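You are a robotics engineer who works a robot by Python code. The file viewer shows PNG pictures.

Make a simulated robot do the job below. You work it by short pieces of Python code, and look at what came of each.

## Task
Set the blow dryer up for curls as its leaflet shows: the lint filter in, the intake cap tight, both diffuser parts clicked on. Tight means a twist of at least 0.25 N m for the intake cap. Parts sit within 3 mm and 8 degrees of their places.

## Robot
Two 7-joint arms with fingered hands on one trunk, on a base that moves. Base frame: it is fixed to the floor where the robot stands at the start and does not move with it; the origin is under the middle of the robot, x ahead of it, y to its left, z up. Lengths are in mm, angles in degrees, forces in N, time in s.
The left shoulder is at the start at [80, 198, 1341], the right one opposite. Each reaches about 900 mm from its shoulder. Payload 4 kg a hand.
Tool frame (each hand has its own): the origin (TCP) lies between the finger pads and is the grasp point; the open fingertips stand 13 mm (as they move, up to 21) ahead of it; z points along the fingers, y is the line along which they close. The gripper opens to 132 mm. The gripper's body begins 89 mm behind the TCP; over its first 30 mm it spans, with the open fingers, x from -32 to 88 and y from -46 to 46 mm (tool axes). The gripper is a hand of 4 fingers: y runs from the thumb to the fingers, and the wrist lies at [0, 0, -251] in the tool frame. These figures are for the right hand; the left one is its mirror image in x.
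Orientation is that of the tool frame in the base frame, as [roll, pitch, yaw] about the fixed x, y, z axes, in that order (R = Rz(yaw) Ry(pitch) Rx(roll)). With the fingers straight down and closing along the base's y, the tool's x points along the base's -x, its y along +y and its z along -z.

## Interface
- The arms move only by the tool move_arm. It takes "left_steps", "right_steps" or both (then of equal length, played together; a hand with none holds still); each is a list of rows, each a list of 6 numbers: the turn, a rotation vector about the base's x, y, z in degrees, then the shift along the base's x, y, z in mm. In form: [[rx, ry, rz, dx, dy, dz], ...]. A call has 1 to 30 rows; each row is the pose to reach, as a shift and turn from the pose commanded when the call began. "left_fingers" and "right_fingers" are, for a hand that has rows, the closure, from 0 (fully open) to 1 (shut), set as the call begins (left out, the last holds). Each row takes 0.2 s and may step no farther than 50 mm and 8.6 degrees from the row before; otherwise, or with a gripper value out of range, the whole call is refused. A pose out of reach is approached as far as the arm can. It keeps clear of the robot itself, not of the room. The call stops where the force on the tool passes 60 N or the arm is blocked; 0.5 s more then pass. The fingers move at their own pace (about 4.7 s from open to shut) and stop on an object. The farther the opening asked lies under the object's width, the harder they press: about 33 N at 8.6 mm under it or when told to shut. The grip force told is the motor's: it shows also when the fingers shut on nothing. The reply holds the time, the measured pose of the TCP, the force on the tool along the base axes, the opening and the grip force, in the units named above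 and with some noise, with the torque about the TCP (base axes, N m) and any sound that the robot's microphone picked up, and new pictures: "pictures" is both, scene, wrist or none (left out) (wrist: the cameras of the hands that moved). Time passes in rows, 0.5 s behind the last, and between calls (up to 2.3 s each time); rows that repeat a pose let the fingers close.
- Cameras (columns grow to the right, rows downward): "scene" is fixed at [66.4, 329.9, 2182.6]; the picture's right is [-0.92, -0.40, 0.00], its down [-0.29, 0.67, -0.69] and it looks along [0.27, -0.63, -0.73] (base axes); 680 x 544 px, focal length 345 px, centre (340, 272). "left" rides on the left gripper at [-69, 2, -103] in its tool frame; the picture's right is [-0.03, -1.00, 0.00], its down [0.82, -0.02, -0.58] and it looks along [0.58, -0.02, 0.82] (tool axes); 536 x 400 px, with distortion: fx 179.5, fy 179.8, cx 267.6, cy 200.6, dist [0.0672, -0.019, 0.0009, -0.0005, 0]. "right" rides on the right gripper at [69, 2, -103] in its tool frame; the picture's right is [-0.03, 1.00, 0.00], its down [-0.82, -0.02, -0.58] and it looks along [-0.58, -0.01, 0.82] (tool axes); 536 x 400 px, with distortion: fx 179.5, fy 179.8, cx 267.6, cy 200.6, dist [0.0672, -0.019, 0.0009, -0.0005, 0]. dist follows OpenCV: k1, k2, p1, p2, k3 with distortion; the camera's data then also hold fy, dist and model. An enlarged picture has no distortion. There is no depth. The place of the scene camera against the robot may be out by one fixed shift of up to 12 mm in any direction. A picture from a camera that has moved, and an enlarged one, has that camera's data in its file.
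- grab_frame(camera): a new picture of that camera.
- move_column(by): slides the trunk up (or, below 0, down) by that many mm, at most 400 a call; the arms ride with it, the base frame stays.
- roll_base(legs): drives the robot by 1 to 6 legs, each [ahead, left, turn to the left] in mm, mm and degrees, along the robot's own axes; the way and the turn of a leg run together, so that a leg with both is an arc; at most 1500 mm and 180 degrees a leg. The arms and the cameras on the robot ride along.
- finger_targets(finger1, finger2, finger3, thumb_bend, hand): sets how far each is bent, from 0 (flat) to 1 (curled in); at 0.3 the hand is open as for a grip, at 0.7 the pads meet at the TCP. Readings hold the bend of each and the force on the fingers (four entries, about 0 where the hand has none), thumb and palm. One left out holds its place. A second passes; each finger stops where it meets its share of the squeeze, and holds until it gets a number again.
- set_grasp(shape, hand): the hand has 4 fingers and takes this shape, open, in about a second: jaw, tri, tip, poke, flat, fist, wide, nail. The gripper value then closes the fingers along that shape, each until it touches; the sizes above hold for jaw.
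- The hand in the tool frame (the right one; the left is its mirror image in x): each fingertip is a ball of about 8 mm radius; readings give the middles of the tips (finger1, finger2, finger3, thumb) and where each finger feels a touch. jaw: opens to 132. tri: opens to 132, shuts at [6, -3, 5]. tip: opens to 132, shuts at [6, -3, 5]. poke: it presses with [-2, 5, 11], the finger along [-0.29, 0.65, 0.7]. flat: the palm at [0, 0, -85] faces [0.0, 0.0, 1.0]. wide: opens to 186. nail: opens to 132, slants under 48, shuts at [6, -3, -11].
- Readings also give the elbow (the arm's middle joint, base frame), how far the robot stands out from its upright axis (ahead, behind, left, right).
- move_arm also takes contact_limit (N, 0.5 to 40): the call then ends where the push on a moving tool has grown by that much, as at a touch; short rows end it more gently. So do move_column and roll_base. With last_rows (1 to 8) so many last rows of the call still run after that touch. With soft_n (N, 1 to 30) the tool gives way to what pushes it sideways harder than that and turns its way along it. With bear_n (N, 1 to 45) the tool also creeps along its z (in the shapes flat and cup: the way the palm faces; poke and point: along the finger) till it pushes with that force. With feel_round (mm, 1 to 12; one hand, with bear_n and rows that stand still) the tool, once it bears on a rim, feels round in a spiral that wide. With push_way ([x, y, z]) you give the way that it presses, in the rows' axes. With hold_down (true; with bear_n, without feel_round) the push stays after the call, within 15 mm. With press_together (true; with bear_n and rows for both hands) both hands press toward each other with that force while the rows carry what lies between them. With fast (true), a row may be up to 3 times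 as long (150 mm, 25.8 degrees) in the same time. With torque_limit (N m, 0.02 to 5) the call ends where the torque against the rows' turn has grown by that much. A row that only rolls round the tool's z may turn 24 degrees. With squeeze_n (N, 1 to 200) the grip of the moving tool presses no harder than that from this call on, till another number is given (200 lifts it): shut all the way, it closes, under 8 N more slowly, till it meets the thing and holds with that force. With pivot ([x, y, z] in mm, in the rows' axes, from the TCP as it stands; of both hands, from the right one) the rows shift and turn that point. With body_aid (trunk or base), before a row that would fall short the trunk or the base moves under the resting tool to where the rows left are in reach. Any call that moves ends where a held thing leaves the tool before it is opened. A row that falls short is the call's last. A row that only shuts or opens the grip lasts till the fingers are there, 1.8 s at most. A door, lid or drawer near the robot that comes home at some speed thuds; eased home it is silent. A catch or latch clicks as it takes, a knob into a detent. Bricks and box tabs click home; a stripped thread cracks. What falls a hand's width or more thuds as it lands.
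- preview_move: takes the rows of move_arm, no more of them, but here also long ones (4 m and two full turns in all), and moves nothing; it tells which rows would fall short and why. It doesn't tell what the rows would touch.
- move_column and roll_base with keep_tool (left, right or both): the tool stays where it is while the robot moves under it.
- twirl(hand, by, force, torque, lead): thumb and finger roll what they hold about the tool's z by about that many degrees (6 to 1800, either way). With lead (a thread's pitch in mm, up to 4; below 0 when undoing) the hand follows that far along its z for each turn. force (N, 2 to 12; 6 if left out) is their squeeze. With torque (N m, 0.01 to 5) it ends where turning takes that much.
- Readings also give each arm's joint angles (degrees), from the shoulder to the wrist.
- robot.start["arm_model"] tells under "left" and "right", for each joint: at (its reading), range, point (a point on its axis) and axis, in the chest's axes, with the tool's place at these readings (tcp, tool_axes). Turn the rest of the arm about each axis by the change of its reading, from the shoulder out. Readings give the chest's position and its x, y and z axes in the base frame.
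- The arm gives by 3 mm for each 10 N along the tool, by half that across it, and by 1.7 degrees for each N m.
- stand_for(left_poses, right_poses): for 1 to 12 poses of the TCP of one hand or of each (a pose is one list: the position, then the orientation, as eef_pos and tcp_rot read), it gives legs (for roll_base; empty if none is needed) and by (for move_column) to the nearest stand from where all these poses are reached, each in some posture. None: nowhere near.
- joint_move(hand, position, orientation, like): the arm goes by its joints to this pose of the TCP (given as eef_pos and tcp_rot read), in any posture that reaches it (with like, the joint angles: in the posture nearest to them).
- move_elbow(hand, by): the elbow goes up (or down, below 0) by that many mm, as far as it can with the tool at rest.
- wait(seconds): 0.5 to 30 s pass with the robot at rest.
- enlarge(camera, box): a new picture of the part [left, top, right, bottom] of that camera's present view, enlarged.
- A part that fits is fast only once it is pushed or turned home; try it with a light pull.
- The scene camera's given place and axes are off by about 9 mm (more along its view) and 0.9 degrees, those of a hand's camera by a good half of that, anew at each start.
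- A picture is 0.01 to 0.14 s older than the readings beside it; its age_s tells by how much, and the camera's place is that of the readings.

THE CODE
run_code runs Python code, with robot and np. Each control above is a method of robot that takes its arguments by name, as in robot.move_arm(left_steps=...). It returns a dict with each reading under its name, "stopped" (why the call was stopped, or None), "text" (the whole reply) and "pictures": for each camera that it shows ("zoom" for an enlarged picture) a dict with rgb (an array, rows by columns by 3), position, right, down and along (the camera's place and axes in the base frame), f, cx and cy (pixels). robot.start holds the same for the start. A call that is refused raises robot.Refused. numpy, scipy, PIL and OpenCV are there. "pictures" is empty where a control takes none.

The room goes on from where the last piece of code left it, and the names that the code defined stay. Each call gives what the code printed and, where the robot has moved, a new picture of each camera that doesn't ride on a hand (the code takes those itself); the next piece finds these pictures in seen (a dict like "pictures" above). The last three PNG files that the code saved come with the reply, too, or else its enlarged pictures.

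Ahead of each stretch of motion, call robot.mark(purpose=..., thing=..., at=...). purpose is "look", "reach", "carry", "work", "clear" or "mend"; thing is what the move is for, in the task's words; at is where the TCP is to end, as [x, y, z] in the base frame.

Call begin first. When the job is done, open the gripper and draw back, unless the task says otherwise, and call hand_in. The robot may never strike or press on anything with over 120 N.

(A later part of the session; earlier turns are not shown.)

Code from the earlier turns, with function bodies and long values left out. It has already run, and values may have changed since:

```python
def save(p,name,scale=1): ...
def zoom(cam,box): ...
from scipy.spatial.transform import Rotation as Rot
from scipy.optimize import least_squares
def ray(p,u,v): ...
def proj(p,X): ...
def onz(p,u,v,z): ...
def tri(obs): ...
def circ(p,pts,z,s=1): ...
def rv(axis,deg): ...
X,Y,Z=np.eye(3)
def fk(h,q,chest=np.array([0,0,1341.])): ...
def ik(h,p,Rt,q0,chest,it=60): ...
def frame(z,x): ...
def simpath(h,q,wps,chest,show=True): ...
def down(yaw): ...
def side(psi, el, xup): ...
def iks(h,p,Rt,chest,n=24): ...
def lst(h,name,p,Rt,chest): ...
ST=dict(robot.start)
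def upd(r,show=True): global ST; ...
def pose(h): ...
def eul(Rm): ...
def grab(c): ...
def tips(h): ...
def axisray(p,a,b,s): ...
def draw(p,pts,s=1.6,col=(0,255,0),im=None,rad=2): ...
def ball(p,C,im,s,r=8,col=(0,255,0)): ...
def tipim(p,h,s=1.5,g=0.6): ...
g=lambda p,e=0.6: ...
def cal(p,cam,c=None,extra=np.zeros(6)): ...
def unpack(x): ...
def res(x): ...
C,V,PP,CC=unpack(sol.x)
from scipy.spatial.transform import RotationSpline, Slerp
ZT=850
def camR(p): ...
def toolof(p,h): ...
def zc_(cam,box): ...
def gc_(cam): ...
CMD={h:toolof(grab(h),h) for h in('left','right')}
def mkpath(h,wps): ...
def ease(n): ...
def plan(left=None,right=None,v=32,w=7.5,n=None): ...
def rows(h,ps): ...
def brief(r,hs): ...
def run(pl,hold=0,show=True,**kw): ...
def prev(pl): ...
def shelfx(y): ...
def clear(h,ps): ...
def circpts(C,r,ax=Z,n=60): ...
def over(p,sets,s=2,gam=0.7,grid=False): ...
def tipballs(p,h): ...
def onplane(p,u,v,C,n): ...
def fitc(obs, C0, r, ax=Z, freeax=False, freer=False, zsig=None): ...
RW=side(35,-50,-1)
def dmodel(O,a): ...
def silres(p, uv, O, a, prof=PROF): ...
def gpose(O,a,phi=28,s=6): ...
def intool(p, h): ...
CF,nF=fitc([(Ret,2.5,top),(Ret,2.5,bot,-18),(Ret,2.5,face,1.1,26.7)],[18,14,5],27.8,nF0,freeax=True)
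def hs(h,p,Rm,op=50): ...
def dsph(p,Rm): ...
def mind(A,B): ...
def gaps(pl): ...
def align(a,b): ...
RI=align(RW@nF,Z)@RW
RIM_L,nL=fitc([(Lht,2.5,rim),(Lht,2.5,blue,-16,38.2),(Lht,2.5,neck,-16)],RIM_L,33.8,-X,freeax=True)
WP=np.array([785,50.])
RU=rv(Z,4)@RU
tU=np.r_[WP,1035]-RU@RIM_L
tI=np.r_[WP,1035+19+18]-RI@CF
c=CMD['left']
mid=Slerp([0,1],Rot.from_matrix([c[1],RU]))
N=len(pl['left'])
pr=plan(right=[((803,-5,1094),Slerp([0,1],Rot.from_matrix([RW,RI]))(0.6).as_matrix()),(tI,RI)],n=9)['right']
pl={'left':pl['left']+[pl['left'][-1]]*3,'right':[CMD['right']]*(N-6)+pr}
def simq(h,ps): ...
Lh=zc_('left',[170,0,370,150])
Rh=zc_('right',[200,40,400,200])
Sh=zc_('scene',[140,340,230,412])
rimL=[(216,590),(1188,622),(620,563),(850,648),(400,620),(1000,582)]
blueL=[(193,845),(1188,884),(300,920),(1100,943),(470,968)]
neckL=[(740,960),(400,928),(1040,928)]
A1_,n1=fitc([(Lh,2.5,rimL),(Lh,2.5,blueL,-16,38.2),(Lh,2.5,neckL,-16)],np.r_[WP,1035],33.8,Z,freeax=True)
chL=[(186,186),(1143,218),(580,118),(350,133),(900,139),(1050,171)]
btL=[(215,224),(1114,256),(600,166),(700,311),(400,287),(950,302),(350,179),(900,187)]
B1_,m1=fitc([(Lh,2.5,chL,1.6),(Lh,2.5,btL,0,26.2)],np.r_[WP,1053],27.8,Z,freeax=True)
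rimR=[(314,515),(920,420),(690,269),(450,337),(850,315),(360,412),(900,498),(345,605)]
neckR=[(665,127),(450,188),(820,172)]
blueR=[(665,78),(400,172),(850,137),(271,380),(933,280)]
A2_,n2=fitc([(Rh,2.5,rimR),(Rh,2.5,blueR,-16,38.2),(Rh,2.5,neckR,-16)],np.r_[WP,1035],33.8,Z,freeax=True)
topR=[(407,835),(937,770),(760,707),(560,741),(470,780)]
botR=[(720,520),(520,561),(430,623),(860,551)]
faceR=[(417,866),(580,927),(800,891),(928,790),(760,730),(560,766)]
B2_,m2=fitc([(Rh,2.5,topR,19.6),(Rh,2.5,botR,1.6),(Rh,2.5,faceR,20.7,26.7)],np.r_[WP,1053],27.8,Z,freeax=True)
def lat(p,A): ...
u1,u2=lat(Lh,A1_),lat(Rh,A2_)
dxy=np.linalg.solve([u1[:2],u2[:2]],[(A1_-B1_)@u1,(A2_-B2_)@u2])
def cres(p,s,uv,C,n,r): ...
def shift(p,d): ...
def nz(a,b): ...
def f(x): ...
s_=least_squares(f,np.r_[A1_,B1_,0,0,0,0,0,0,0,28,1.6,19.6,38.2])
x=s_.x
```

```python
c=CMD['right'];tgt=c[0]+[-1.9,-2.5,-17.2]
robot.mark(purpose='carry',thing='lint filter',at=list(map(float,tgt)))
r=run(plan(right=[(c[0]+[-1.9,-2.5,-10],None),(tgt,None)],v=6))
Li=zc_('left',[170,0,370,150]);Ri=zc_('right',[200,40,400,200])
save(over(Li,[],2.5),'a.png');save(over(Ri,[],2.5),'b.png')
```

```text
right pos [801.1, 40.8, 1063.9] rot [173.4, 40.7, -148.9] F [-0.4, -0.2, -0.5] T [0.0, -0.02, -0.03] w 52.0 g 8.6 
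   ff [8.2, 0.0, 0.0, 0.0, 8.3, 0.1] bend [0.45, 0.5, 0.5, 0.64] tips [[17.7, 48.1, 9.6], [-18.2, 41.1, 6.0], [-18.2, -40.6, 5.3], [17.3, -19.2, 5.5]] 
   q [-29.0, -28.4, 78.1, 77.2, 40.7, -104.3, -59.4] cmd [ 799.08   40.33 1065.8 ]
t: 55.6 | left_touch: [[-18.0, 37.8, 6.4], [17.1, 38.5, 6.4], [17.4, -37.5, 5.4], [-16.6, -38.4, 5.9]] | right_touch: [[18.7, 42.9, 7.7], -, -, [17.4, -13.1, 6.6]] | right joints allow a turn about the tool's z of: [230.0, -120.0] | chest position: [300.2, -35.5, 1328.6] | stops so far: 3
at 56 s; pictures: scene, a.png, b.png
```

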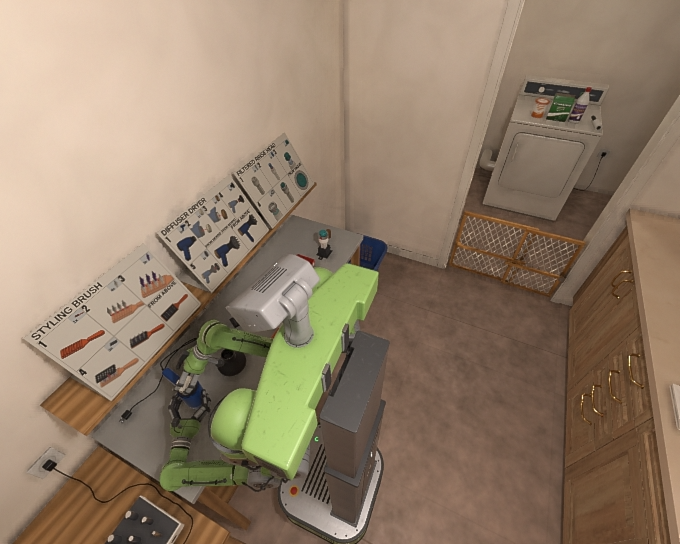

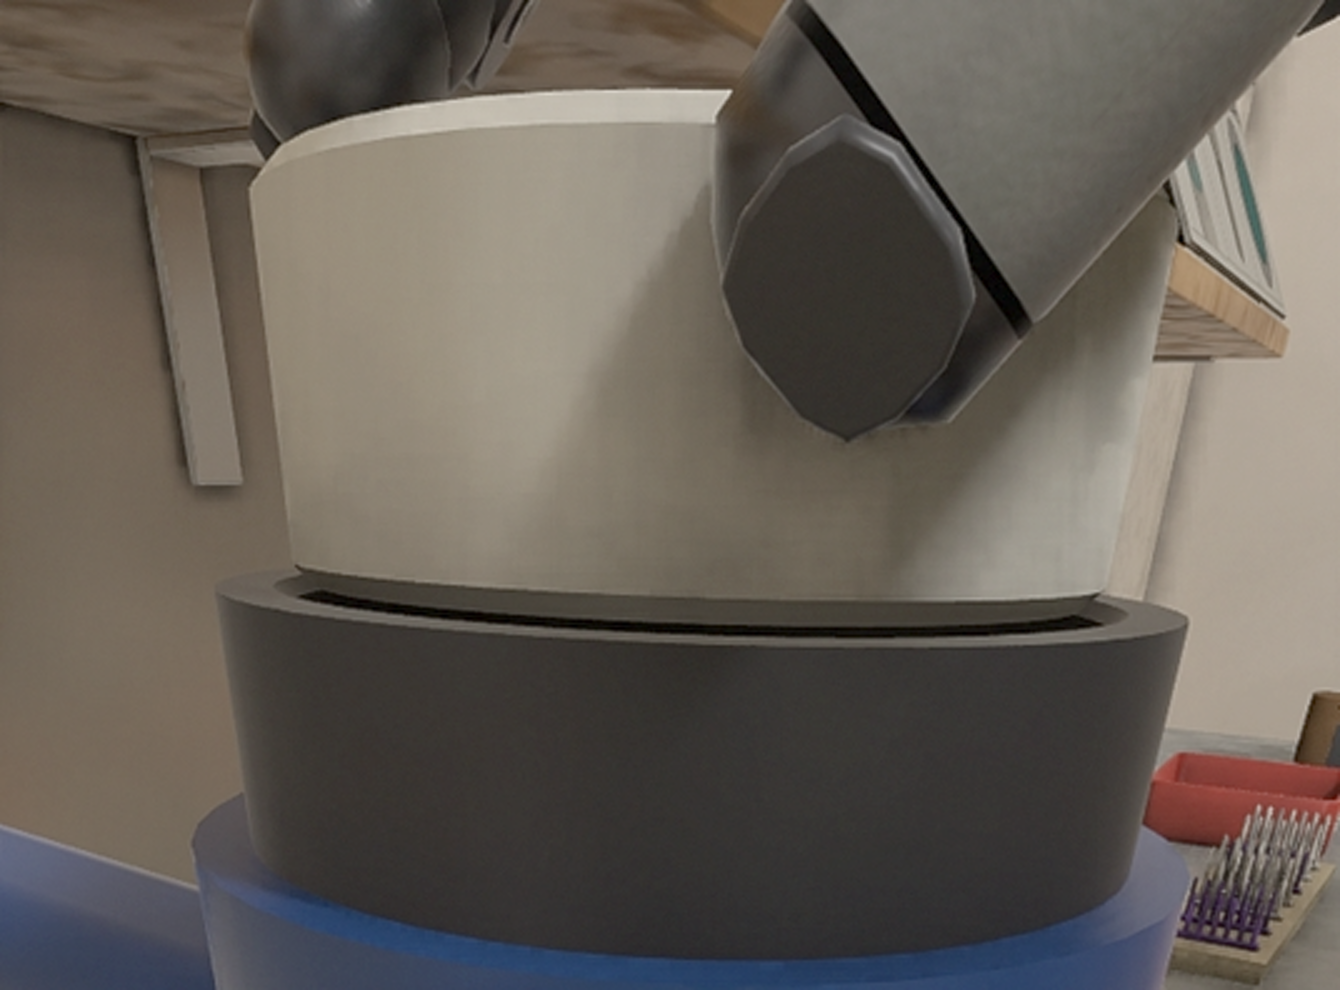

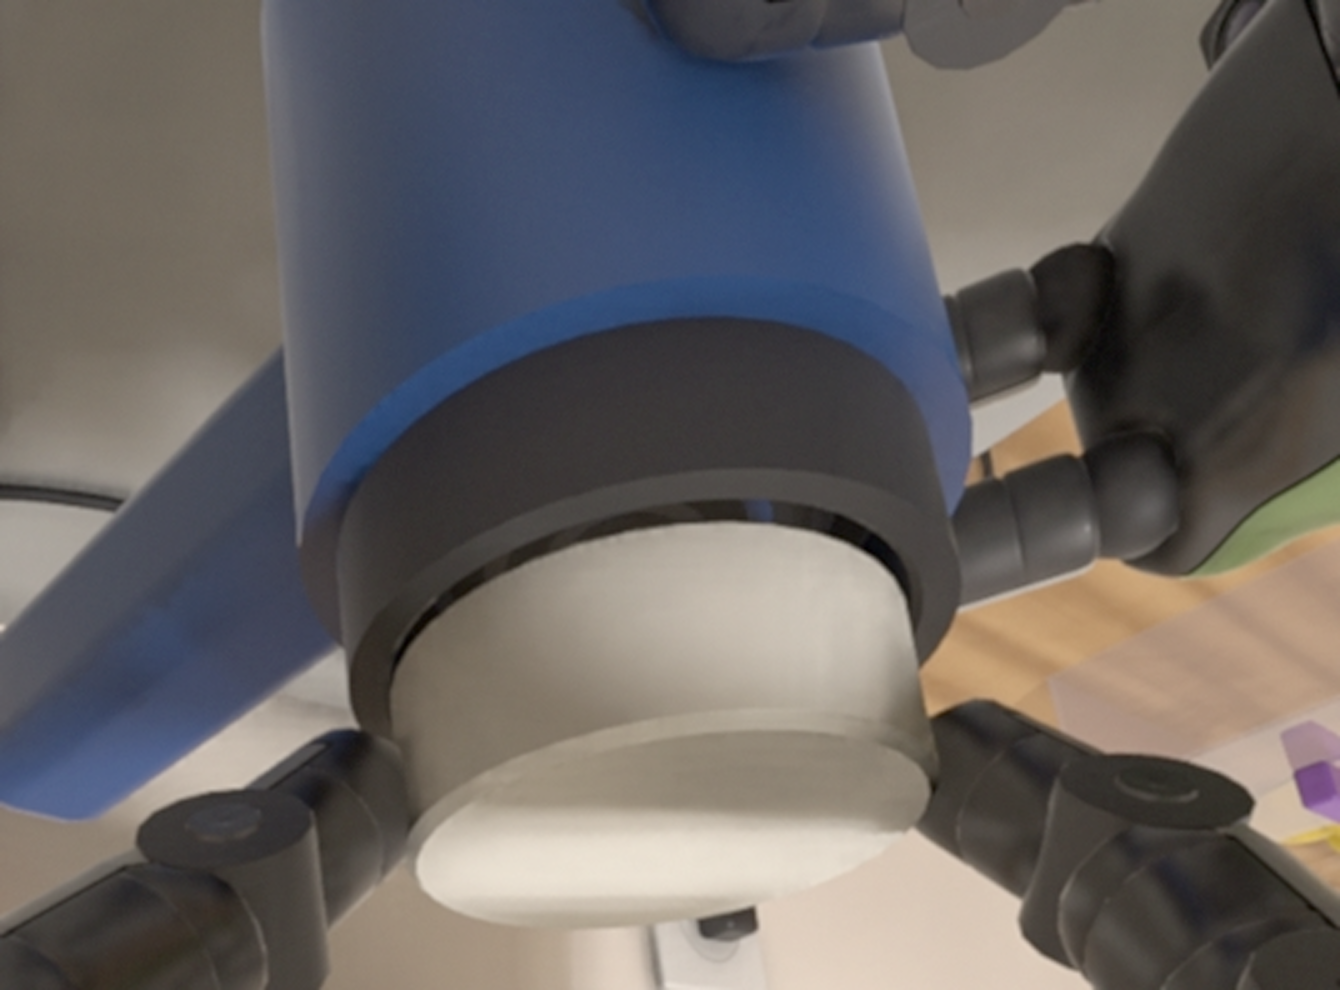

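```python
c=CMD['right'];tgt=c[0]+[0,0,-7.2]
robot.mark(purpose='work',thing='lint filter',at=list(map(float,tgt)))
r=run(plan(right=[(tgt,None)],v=2.5),contact_limit=5)
print(ST['left_ft_force'])
Lj=zc_('left',[170,0,370,150]);save(over(Lj,[],2),'a.png')
if not r['stopped']:
    robot.mark(purpose='clear',thing='lint filter',at=list(map(float,tgt)))
    r=run({'right':[CMD['right']]},right_fingers=0.28)
    Lj=zc_('left',[170,0,370,150]);Rj=zc_('right',[200,40,400,200]);save(over(Lj,[],2.5),'b.png');save(over(Rj,[],2),'c.png')
```

```text
right pos [800.2, 40.3, 1057.0] rot [173.5, 40.7, -148.9] F [0.9, 0.3, 1.0] T [-0.05, -0.05, 0.0] w 52.0 g 8.6 
   ff [8.3, 0.0, 0.0, 0.1, 9.3, 0.0] bend [0.45, 0.5, 0.5, 0.64] tips [[17.7, 48.1, 9.6], [-18.2, 41.1, 6.0], [-18.2, -40.6, 5.3], [17.3, -19.2, 5.5]] 
   q [-29.0, -28.6, 77.2, 77.4, 40.1, -103.1, -60.0] cmd [ 799.08   40.33 1058.6 ]
t: 56.7 | left_touch: [[-17.7, 37.6, 6.4], [17.3, 37.9, 5.4], [17.7, -38.0, 4.7], [-18.0, -38.4, 6.5]] | right_touch: [[18.8, 42.8, 8.1], -, -, [18.6, -14.5, 7.3]] | right joints allow a turn about the tool's z of: [230.0, -120.0] | chest position: [300.2, -35.4, 1328.6] | stops so far: 3
[-0.1, -0.3, -5.7]
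right pos [799.8, 40.3, 1056.5] rot [173.4, 40.7, -148.9] F [0.2, -0.4, -0.1] T [-0.01, 0.01, 0.04] w 108.4 g 0.0 
   ff [0.0, 0.1, 0.0, 0.1, 0.1, 0.0] bend [0.3, 0.4, 0.4, 0.38] tips [[17.9, 74.1, 6.0], [-17.9, 58.0, 5.0], [-18.2, -58.4, 5.0], [18.2, -55.6, 4.9]] 
   q [-29.0, -28.7, 77.2, 77.5, 40.1, -103.0, -60.1] cmd [ 799.08   40.33 1058.6 ]
t: 58.4 | left_mean force: [-0.25, -0.18, -4.7] | left_touch: [[-18.5, 38.4, 6.3], [17.2, 38.1, 5.5], [18.3, -37.8, 5.0], [-18.6, -36.8, 6.0]] | right_mean force: [-0.09, 0.09, 0.56] | right joints allow a turn about the tool's z of: [230.0, -120.0] | chest position: [300.1, -35.5, 1328.6] | stops so far: 3
at 58 s; pictures: scene, a.png, b.png, c.png
```

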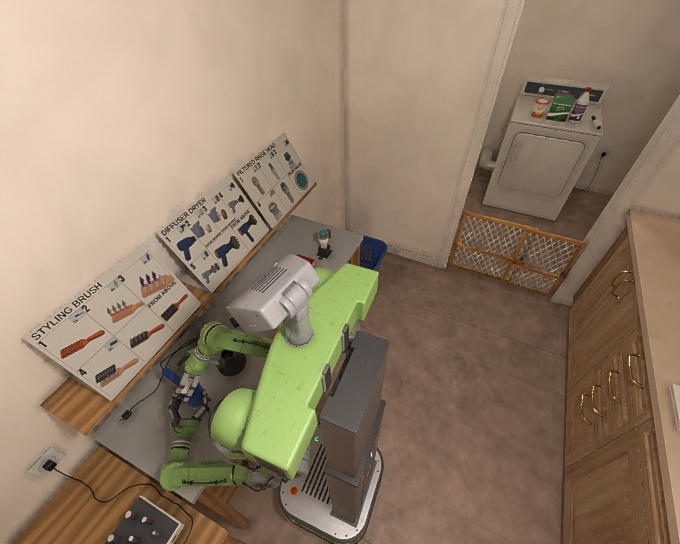

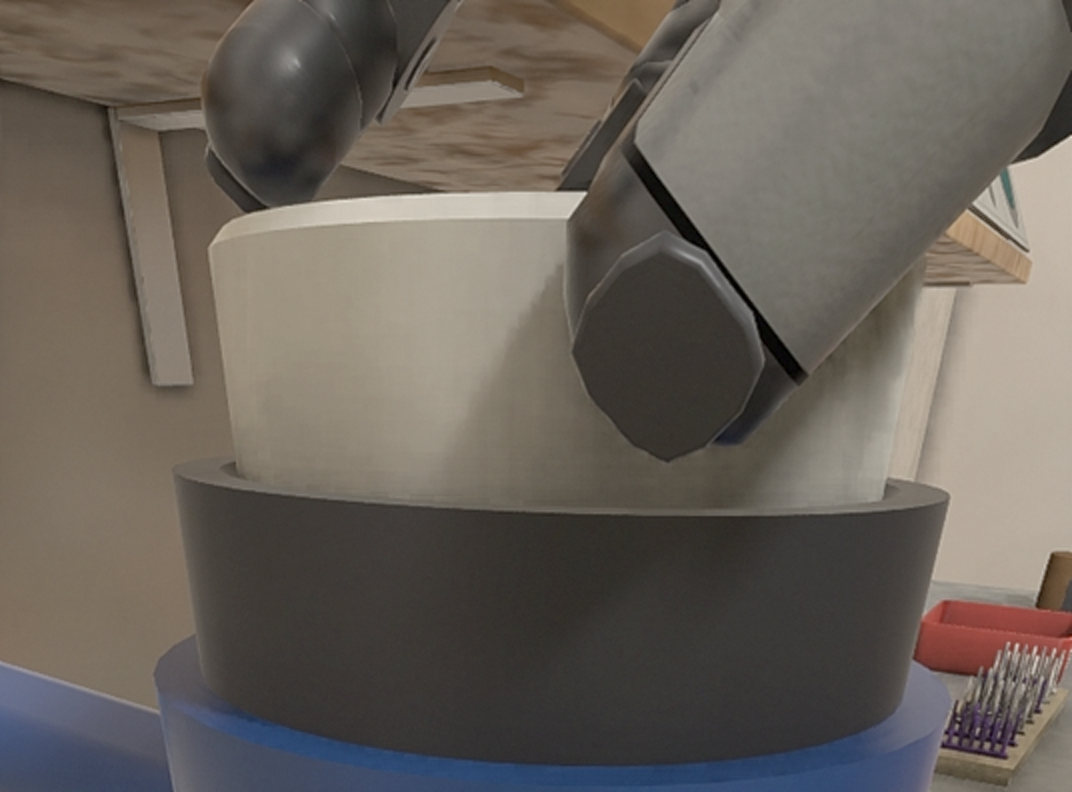

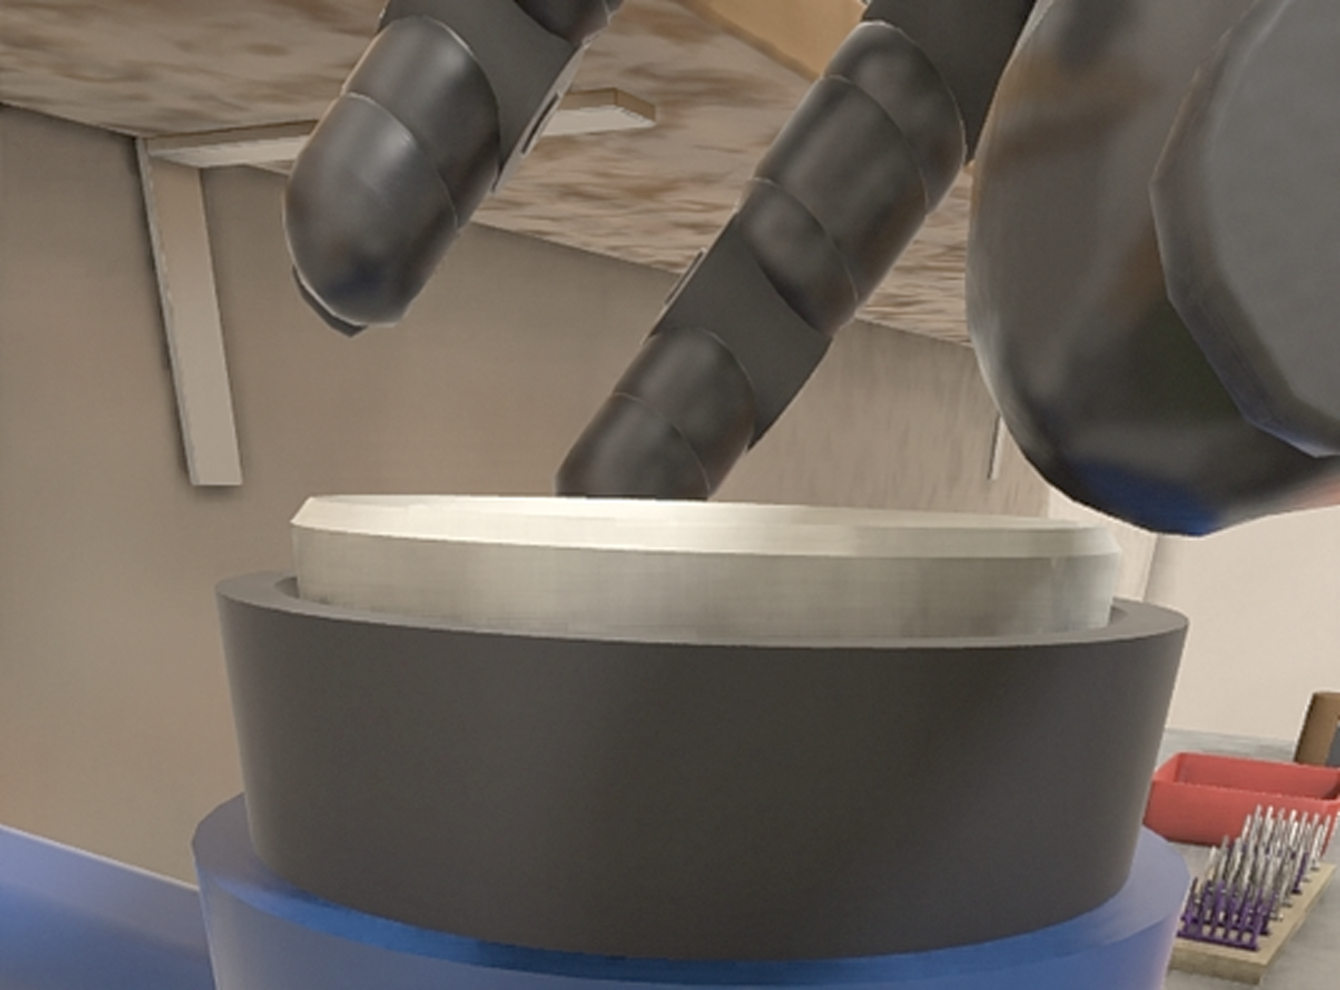

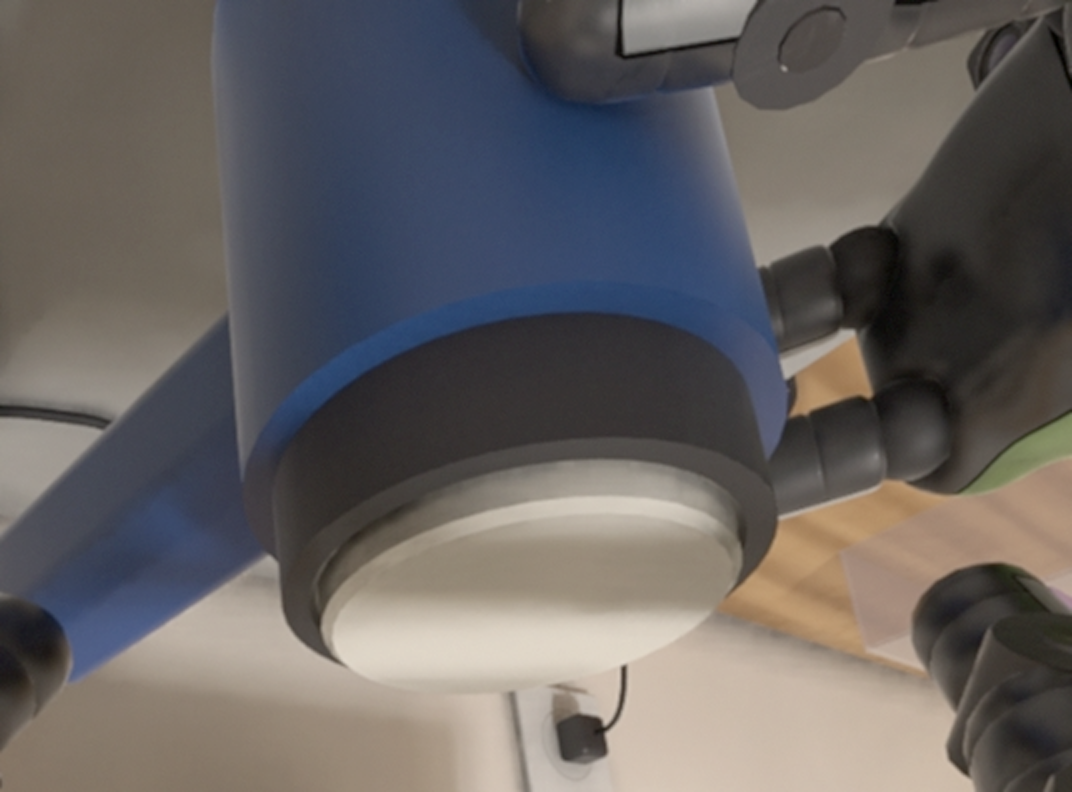

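```python
t,Rm=toolof(Rh,'right')
def f(x):
    xo,xi,yh,zb,zf=x
    P_=np.array([[xo,-yh,zb],[xi,-yh,zb],[xi,yh,zb],[xo,yh,zb],[xo,yh,zf],[xi,yh,zf]])
    return (proj(Sh,t+P_@Rm.T)*1.6-np.array([(492,103),(565,117),(560,160),(482,143),(437,207),(505,222)])).ravel()
s_=least_squares(f,[-60,-40,10,-165,-130]);print(s_.x,s_.fun)
Lk=zc_('left',[60,40,220,160]);save(over(Lk,[circpts(CC[4,:3],CC[4,3]),circpts(CC[4,:3]-24*Z,CC[4,3])],2.5),'a.png')
Sk=zc_('scene',[170,305,250,369]);save(over(Sk,[circpts(CC[4,:3],CC[4,3])],1.6),'b.png')
print(ST['right_fingertips'])
```

```text
[ -51.92  -32.94    6.54 -134.65 -104.48] [-1.51 -1.67 -2.08  1.18 -2.45 -1.26  2.44 -0.88 -0.56  0.93  4.16  1.74]
[[17.9, 74.1, 6.0], [-17.9, 58.0, 5.0], [-18.2, -58.4, 5.0], [18.2, -55.6, 4.9]]
at 59 s; pictures: a.png, b.png
```

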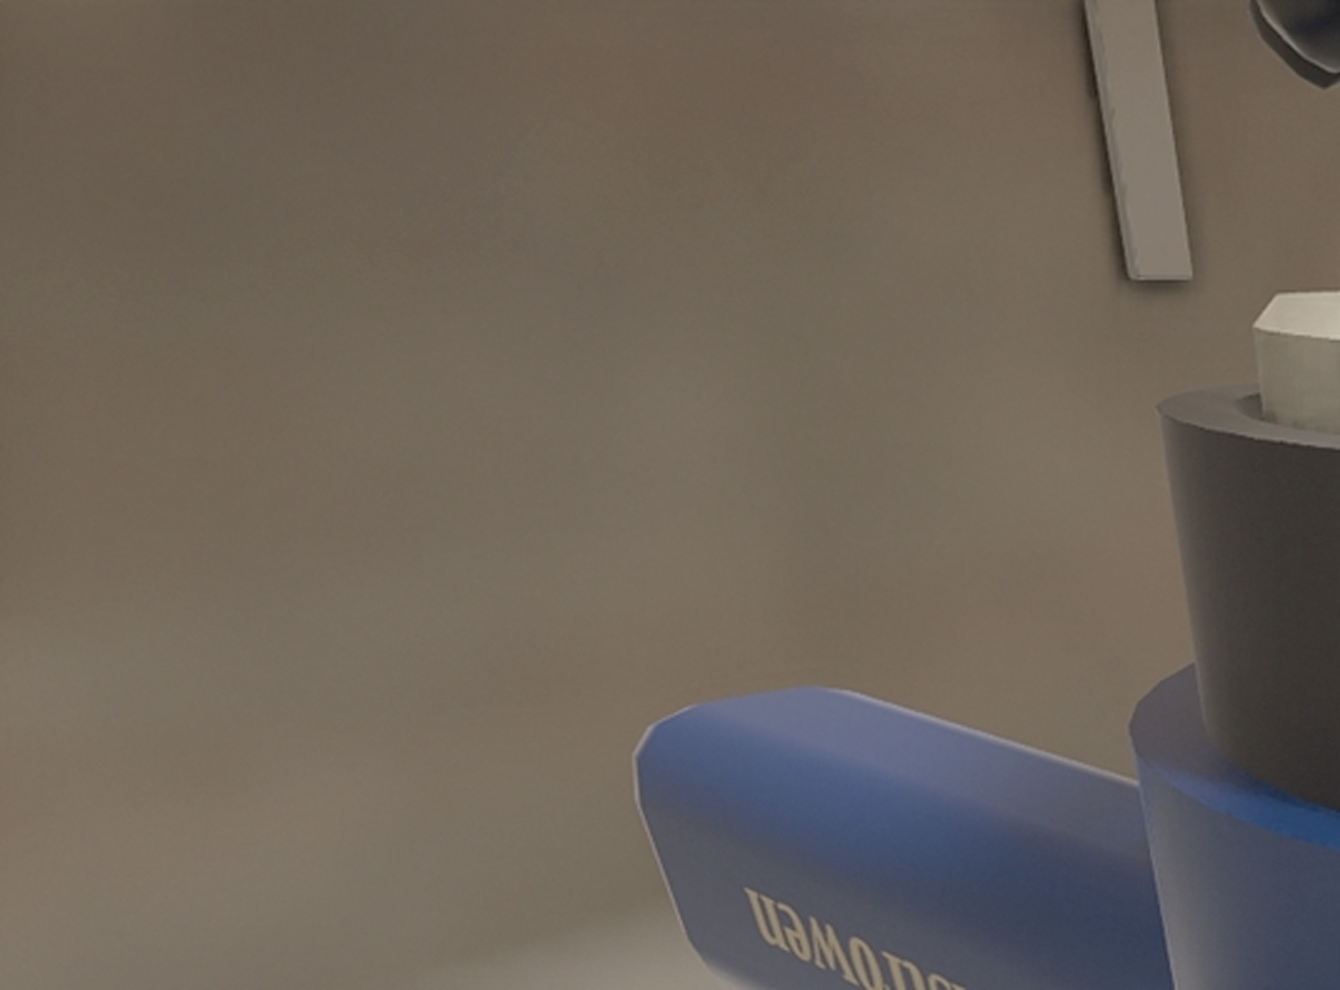

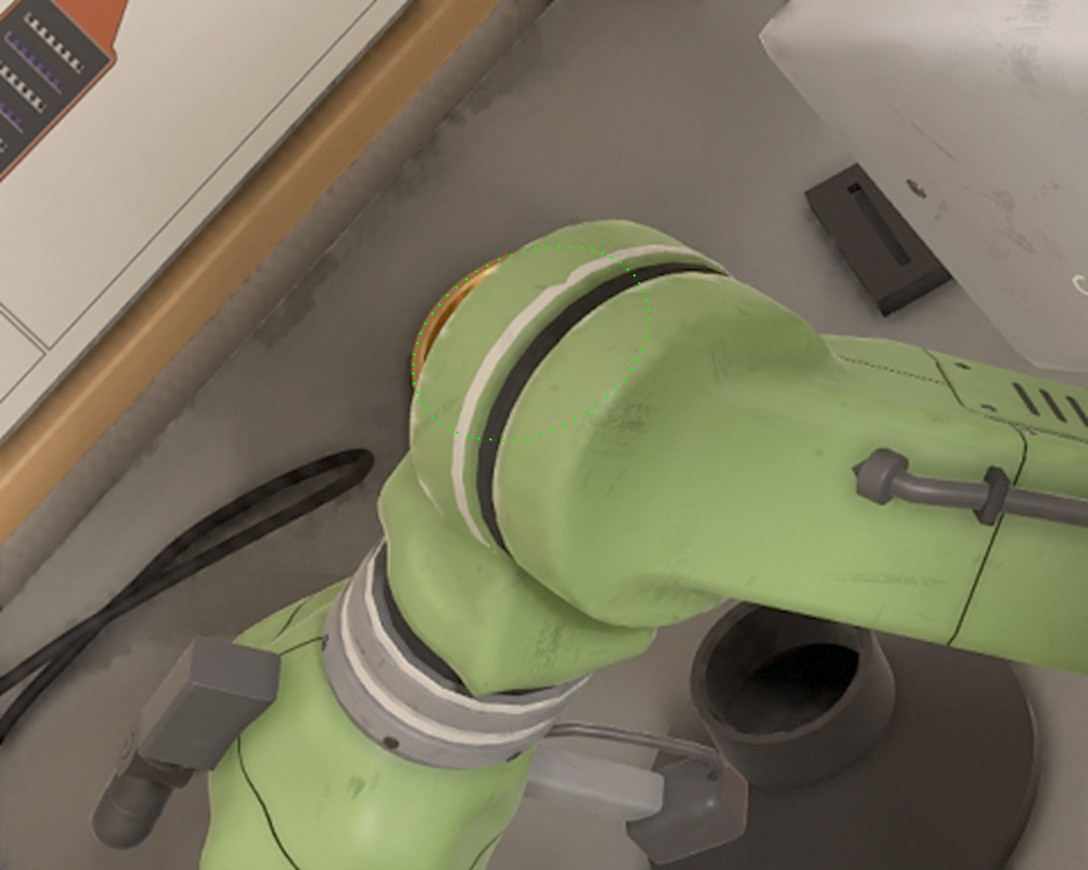

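```python
def hs(h,p,Rm,op=50):
    sx=1 if h=='right' else -1
    S=[((0,0,-251),60),((0,0,-205),50),((0,0,-160),38),((-43*sx,0,-112),11),((-43*sx,0,-127),11),((0,18,-110),33),((0,-18,-110),33),((73*sx,2,-108),17)]+[((a,b*(op+dy),z),r_) for a in(-18,18) for b in(-1,1) for dy,z,r_ in((0,5,8),(12,-15,10),(18,-40,11),(0,-65,11))]
    return np.array([p+Rm@np.array(c,float) for c,_ in S]),np.array([r_ for _,r_ in S])
BOWL=np.array([788,-148.4])
def segd(q,a,b):
    a=np.array(a,float);b=np.array(b,float);return np.linalg.norm(q-(a+np.clip((q-a)@(b-a)/((b-a)@(b-a)),0,1)*(b-a)))
def env(S):
    m=[1e9]*3
    for (x,y,z),r_ in zip(*S):
        q=np.array([x-shelfx(y),z]);m[0]=min(m[0],min(segd(q,a,b) for a,b in[((0,1095),(250,1095)),((0,1095),(0,1120)),((0,1120),(150,1420))])-r_)
        m[1]=min(m[1],z-r_-ZT)
        q=np.array([np.hypot(x-BOWL[0],y-BOWL[1]),z]);m[2]=min(m[2],min(segd(q,a,b) for a,b in[((0,931),(27,931)),((27,931),(27,903)),((27,903),(62,862))])-r_)
    return tuple(int(a) for a in m)
def clear(h,ps,op=50): return [env(hs(h,*a,op)) for a in ps]
RC=side(22,-15,1);PIN=np.array([-18,0,8.5]);CAP=np.array([966.5,-237,ZT+2+11])
tC=CAP-RC@PIN
c=CMD['right']
wps=[(c[0]+[3,-20,24],None,1.5),((835,-120,1065),side(28,-38,-1)@rv(Z,60)),((880,-250,975),side(24,-24,-1)@rv(Z,150)),(tC-40*RC[:,2]+[0,0,12],RC)]
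pl=plan(right=wps,v=34,w=8.3)
print(len(pl['right']),clear('right',pl['right'],55),gaps(pl)[:8]);print(simq('right',pl['right'])[::2]);prev(pl)
```

```text
36 [(46, 185, 147), (43, 196, 153), (40, 204, 154), (38, 203, 146), (36, 200, 137), (36, 196, 128), (38, 191, 118), (42, 186, 109), (47, 180, 101), (49, 174, 94), (40, 169, 88), (31, 165, 84), (23, 160, 79), (17, 157, 76), (11, 153, 72), (5, 149, 68), (0, 145, 64), (-3, 141, 60), (-2, 136, 57), (-7, 130, 53), (-8, 123, 51), (-3, 116, 48), (-2, 110, 46), (0, 104, 45), (0, 98, 44), (7, 93, 43), (18, 87, 42), (30, 81, 42), (43, 76, 40), (58, 69, 37), (60, 61, 36), (60, 52, 37), (64, 42, 34), (71, 35, 33), (76, 30, 33), (80, 28, 33)] [(57, 4, 16), (68, 11, 16), (72, 16, 16), (70, 16, 16), (72, 19, 16), (77, 24, 16), (84, 31, 16), (92, 40, 16)]
[[ -29.  -29.   78.   78.   40. -104.  -60.    0.  174.]
 [ -26.  -30.   81.   78.   44. -108.  -60.    0.  169.]
 [ -21.  -32.   81.   80.   47. -107.  -59.    0.  160.]
 [ -16.  -36.   81.   83.   48. -103.  -54.    0.  150.]
 [ -12.  -40.   80.   86.   47.  -98.  -45.    0.  140.]
 [  -8.  -43.   79.   88.   46.  -92.  -35.    0.  131.]
 [  -5.  -45.   79.   88.   45.  -88.  -27.    0.  123.]
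 [  -1.  -46.   78.   88.   46.  -85.  -22.    0.  115.]
 [   3.  -47.   78.   87.   48.  -82.  -16.    0.  107.]
 [   7.  -47.   77.   85.   51.  -79.  -10.    0.  100.]
 [  11.  -47.   77.   82.   54.  -77.   -4.    0.   94.]
 [  15.  -46.   77.   79.   58.  -74.    3.    0.   90.]
 [  18.  -45.   76.   75.   62.  -71.    8.    0.   89.]
 [  20.  -44.   74.   71.   66.  -67.   13.    0.   90.]
 [  21.  -41.   72.   67.   70.  -63.   17.    0.   94.]
 [  21.  -38.   68.   62.   75.  -58.   18.    0.  103.]
 [  20.  -31.   62.   56.   82.  -51.   18.    0.  118.]
 [  19.  -26.   57.   52.   88.  -48.   17.    0.  131.]]
right hand would fall short: row 29, 30 (row 29: joint 7 at its end (1 is at the shoulder); short by 3.0 mm and 105.0 degrees; another posture of the arm reaches the last pose; with body_aid the robot looks for a place from which the rows are in reach)
right fingertips at the last pose, as now bent (base frame): [[961.0, -308.0, 920.0], [950.0, -304.0, 885.0], [908.0, -200.0, 885.0], [917.0, -198.0, 920.0]]
at 59 s; pictures: scene
```

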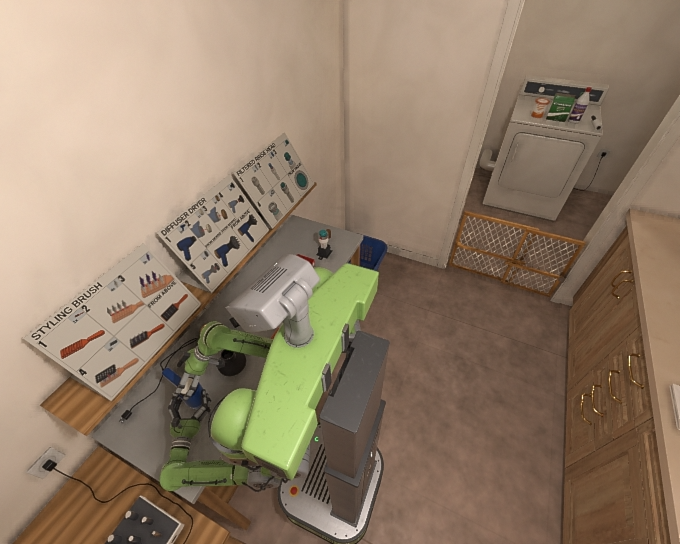

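```python
def rows(h,ps):
    out=[];pv=np.zeros(3)
    for p,Rm in ps:
        w=Rot.from_matrix(Rm@CMD[h][1].T).as_rotvec(degrees=True);n=np.linalg.norm(w)
        if n>1e-6: w=min([w/n*(n+360*k) for k in(-1,0,1)],key=lambda a:np.linalg.norm(a-pv))
        pv=w;out.append([float(a) for a in np.r_[w,p-CMD[h][0]]])
    return out
def sync(*hh):
    for h in hh: CMD[h]=toolof(grab(h),h)
c=CMD['right'];print(gaps({'right':[(c[0]-X*d,c[1]) for d in range(0,80,10)]}))
robot.mark(purpose='clear',thing='lint filter',at=list(map(float,c[0]-70*X)))
r=upd(robot.roll_base(legs=[[-70,0,0]],keep_tool='left'),False);sync('left','right');brief(r,['left','right'])
c=CMD['right']
wps=[(c[0]+[14,-35,14],None,1.5),((790,-140,1045),side(28,-36,-1)@rv(Z,60)),((865,-250,960),side(24,-24,-1)@rv(Z,150)),(tC-40*RC[:,2]+[0,0,12],RC)]
pl=plan(right=wps,v=34,w=8.3)
print(len(pl['right']),clear('right',pl['right'],55),gaps(pl)[:8]);print(simq('right',pl['right'])[::2]);prev(pl)
```

```text
[(52, 1, 16), (52, 6, 16), (48, 13, 16), (45, 14, 16), (42, 14, 16), (41, 16, 16), (41, 19, 16), (43, 20, 16)]
left pos [785.0, 56.4, 967.5] rot [-6.5, 89.9, -70.3] F [0.0, -0.2, -3.1] T [0.03, 0.14, 0.01] w 68.7 g 18.4 
   ff [14.3, 15.4, 16.1, 0.0, 13.9, 0.1] bend [0.49, 0.49, 0.49, 0.48] tips [[-17.7, 43.0, 5.4], [18.3, 42.9, 4.4], [17.6, -43.2, 4.8], [-18.6, -43.8, 5.8]] 
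   q [18.3, -12.5, 43.6, 52.3, 121.2, -98.6, 23.3] cmd [785.11  56.79 968.6 ]
right pos [731.6, 40.7, 1056.6] rot [173.4, 40.7, -148.9] F [0.6, -1.7, -0.8] T [-0.01, -0.04, 0.01] w 96.5 g 0.1 
   ff [0.0, 0.1, 0.0, 0.0, 0.0, 0.1] bend [0.41, 0.41, 0.41, 0.41] tips [[17.9, 56.2, 5.1], [-18.5, 56.1, 4.6], [-18.3, -55.9, 5.0], [18.5, -55.6, 4.5]] 
   q [-29.0, -28.7, 77.2, 77.6, 40.1, -103.0, -60.1] cmd [ 730.87   41.14 1057.08]
t: 61.6 | left_touch: [[-18.3, 37.9, 6.1], [18.1, 37.8, 6.9], [17.9, -37.9, 5.0], [-17.7, -38.8, 4.7]] | chest position: [233.1, -35.1, 1329.9] | stops so far: 3
36 [(112, 181, 144), (106, 186, 142), (99, 192, 138), (92, 192, 128), (88, 189, 118), (86, 185, 109), (87, 180, 100), (89, 173, 92), (93, 166, 85), (98, 159, 78), (90, 153, 72), (80, 147, 66), (71, 141, 60), (64, 137, 56), (57, 132, 51), (50, 128, 47), (44, 123, 43), (40, 118, 39), (36, 114, 36), (31, 109, 33), (29, 102, 31), (29, 96, 30), (30, 90, 29), (31, 84, 29), (30, 79, 27), (33, 75, 25), (39, 70, 25), (47, 66, 24), (58, 61, 25), (71, 56, 25), (75, 50, 25), (71, 44, 29), (71, 37, 28), (74, 32, 30), (77, 29, 32), (80, 28, 33)] [(45, 25, 14), (49, 35, 14), (56, 46, 14), (59, 43, 14), (63, 43, 14), (68, 46, 14), (73, 50, 14), (80, 55, 14)]
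[[ -28.  -29.   77.   78.   41. -103.  -60.    0.  173.]
 [ -24.  -29.   79.   77.   45. -106.  -62.    0.  167.]
 [ -18.  -30.   79.   78.   49. -106.  -64.    0.  157.]
 [ -12.  -33.   79.   80.   50. -102.  -60.    0.  146.]
 [  -7.  -37.   77.   83.   50.  -96.  -53.    0.  135.]
 [  -3.  -40.   76.   84.   49.  -89.  -44.    0.  126.]
 [  -0.  -41.   75.   84.   48.  -83.  -36.    0.  119.]
 [   2.  -42.   74.   83.   48.  -79.  -30.    0.  115.]
 [   5.  -41.   74.   81.   49.  -76.  -24.    0.  111.]
 [   8.  -40.   74.   78.   51.  -74.  -17.    0.  108.]
 [  11.  -39.   73.   75.   54.  -71.   -9.    0.  107.]
 [  14.  -37.   73.   70.   57.  -69.   -2.    0.  108.]
 [  16.  -35.   72.   66.   60.  -66.    5.    0.  111.]
 [  17.  -32.   70.   61.   64.  -63.   11.    0.  117.]
 [  18.  -29.   67.   56.   68.  -59.   15.    0.  125.]
 [  18.  -23.   63.   51.   74.  -53.   16.    0.  139.]
 [  17.  -15.   56.   44.   81.  -47.   16.    0.  160.]
 [  16.   -9.   50.   41.   88.  -44.   15.    0.  177.]]
every row is in reach
right fingertips at the last pose, as now bent (base frame): [[957.0, -302.0, 922.0], [948.0, -305.0, 887.0], [907.0, -201.0, 887.0], [916.0, -199.0, 921.0]]
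at 62 s; pictures: scene
```

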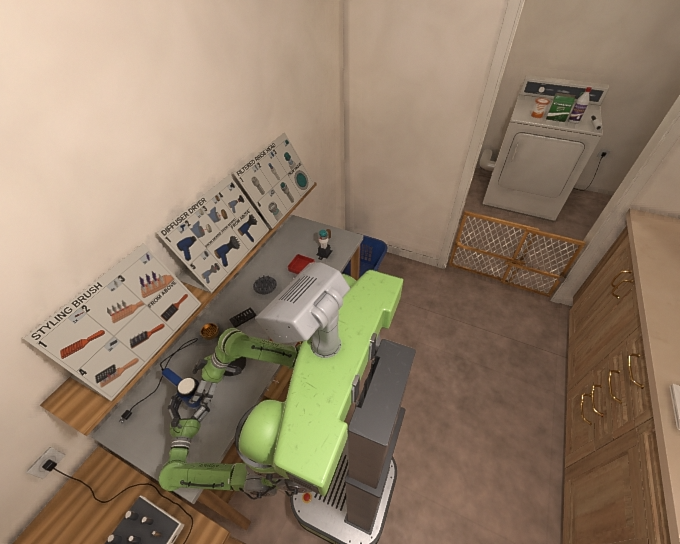

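```python
def plan(left=None,right=None,v=32,w=8.2,n=None):
    W={};Ls=[]
    for h,a in(('left',left),('right',right)):
        if not a: continue
        f=mkpath(h,a);ss=np.linspace(0,1,300);P_=[f(s) for s in ss]
        d=np.r_[0,np.cumsum([((np.linalg.norm(b[0]-a[0])/v)**4+(np.degrees(Rot.from_matrix(b[1]@a[1].T).magnitude())/w)**4)**.25+1e-9 for a,b in zip(P_,P_[1:])])]
        W[h]=(f,d/d[-1],ss);Ls.append(d[-1])
    N=n or next(N for N in range(1,200) if np.diff(np.r_[0,ease(N)]).max()*max(Ls)<=1.0)
    return {h:[f(np.interp(s,d,ss)) for s in ease(N)] for h,(f,d,ss) in W.items()}
RC=side(20,-15,1);tC=CAP-RC@PIN
wps=[(c[0]+[18,-38,12],c[1]@rv(Z,10)),((800,-150,1035),side(22,-38,-1)@rv(Z,70)),((872,-250,950),side(14,-27,-1)@rv(Z,155)),(tC-40*RC[:,2]+[0,0,12],RC)]
pl=plan(right=wps,v=36,w=8.4)
cl=np.array(clear('right',pl['right'],55));sq=simq('right',pl['right'])
print(len(pl['right']),cl.min(0),np.array(gaps(pl)).min(0),sq[:,-1].min(),sq[:,-2].max())
if cl.min()>15 and sq[:,-1].min()>112:
    robot.mark(purpose='reach',thing='intake cap',at=list(map(float,tC)))
    r=run(pl,right_fingers=0.31,squeeze_n=22)
    Rk=gc_('right');save(over(Rk,[circpts(CC[4,:3],CC[4,3]),circpts(CC[4,:3]-24*Z,CC[4,3])]),'a.png')
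    u,v=proj(Rk,CAP)[0];Rk1=zc_('right',[u-90,v-66,u+90,v+66]);save(over(Rk1,[circpts(CC[4,:3],CC[4,3]),circpts(CC[4,:3]-24*Z,CC[4,3])],2.5),'b.png')
```

```text
27 [28 28 18] [46 25 14] 113.0 0.0
right pos [926.5, -252.4, 905.0] rot [178.7, -74.7, 21.4] F [-0.4, -0.3, -0.2] T [-0.01, 0.04, -0.01] w 90.5 g 0.1 
   ff [0.0, 0.1, 0.1, 0.1, 0.0, 0.0] bend [0.43, 0.43, 0.43, 0.43] tips [[18.4, 53.9, 5.5], [-17.3, 52.6, 5.5], [-17.0, -52.5, 6.2], [18.7, -53.7, 6.5]] 
   q [14.8, -7.8, 42.4, 48.6, 83.8, -40.8, 20.0] cmd [ 926.86 -251.43  904.94]
t: 68.1 | left_touch: [[-18.2, 37.9, 6.0], [17.8, 37.6, 6.2], [18.0, -37.8, 4.7], [-18.4, -38.0, 5.7]] | right joints allow a turn about the tool's z of: [180.0, -200.0] | chest position: [231.7, -35.6, 1328.0] | stops so far: 3
at 68 s; pictures: scene, a.png, b.png
```

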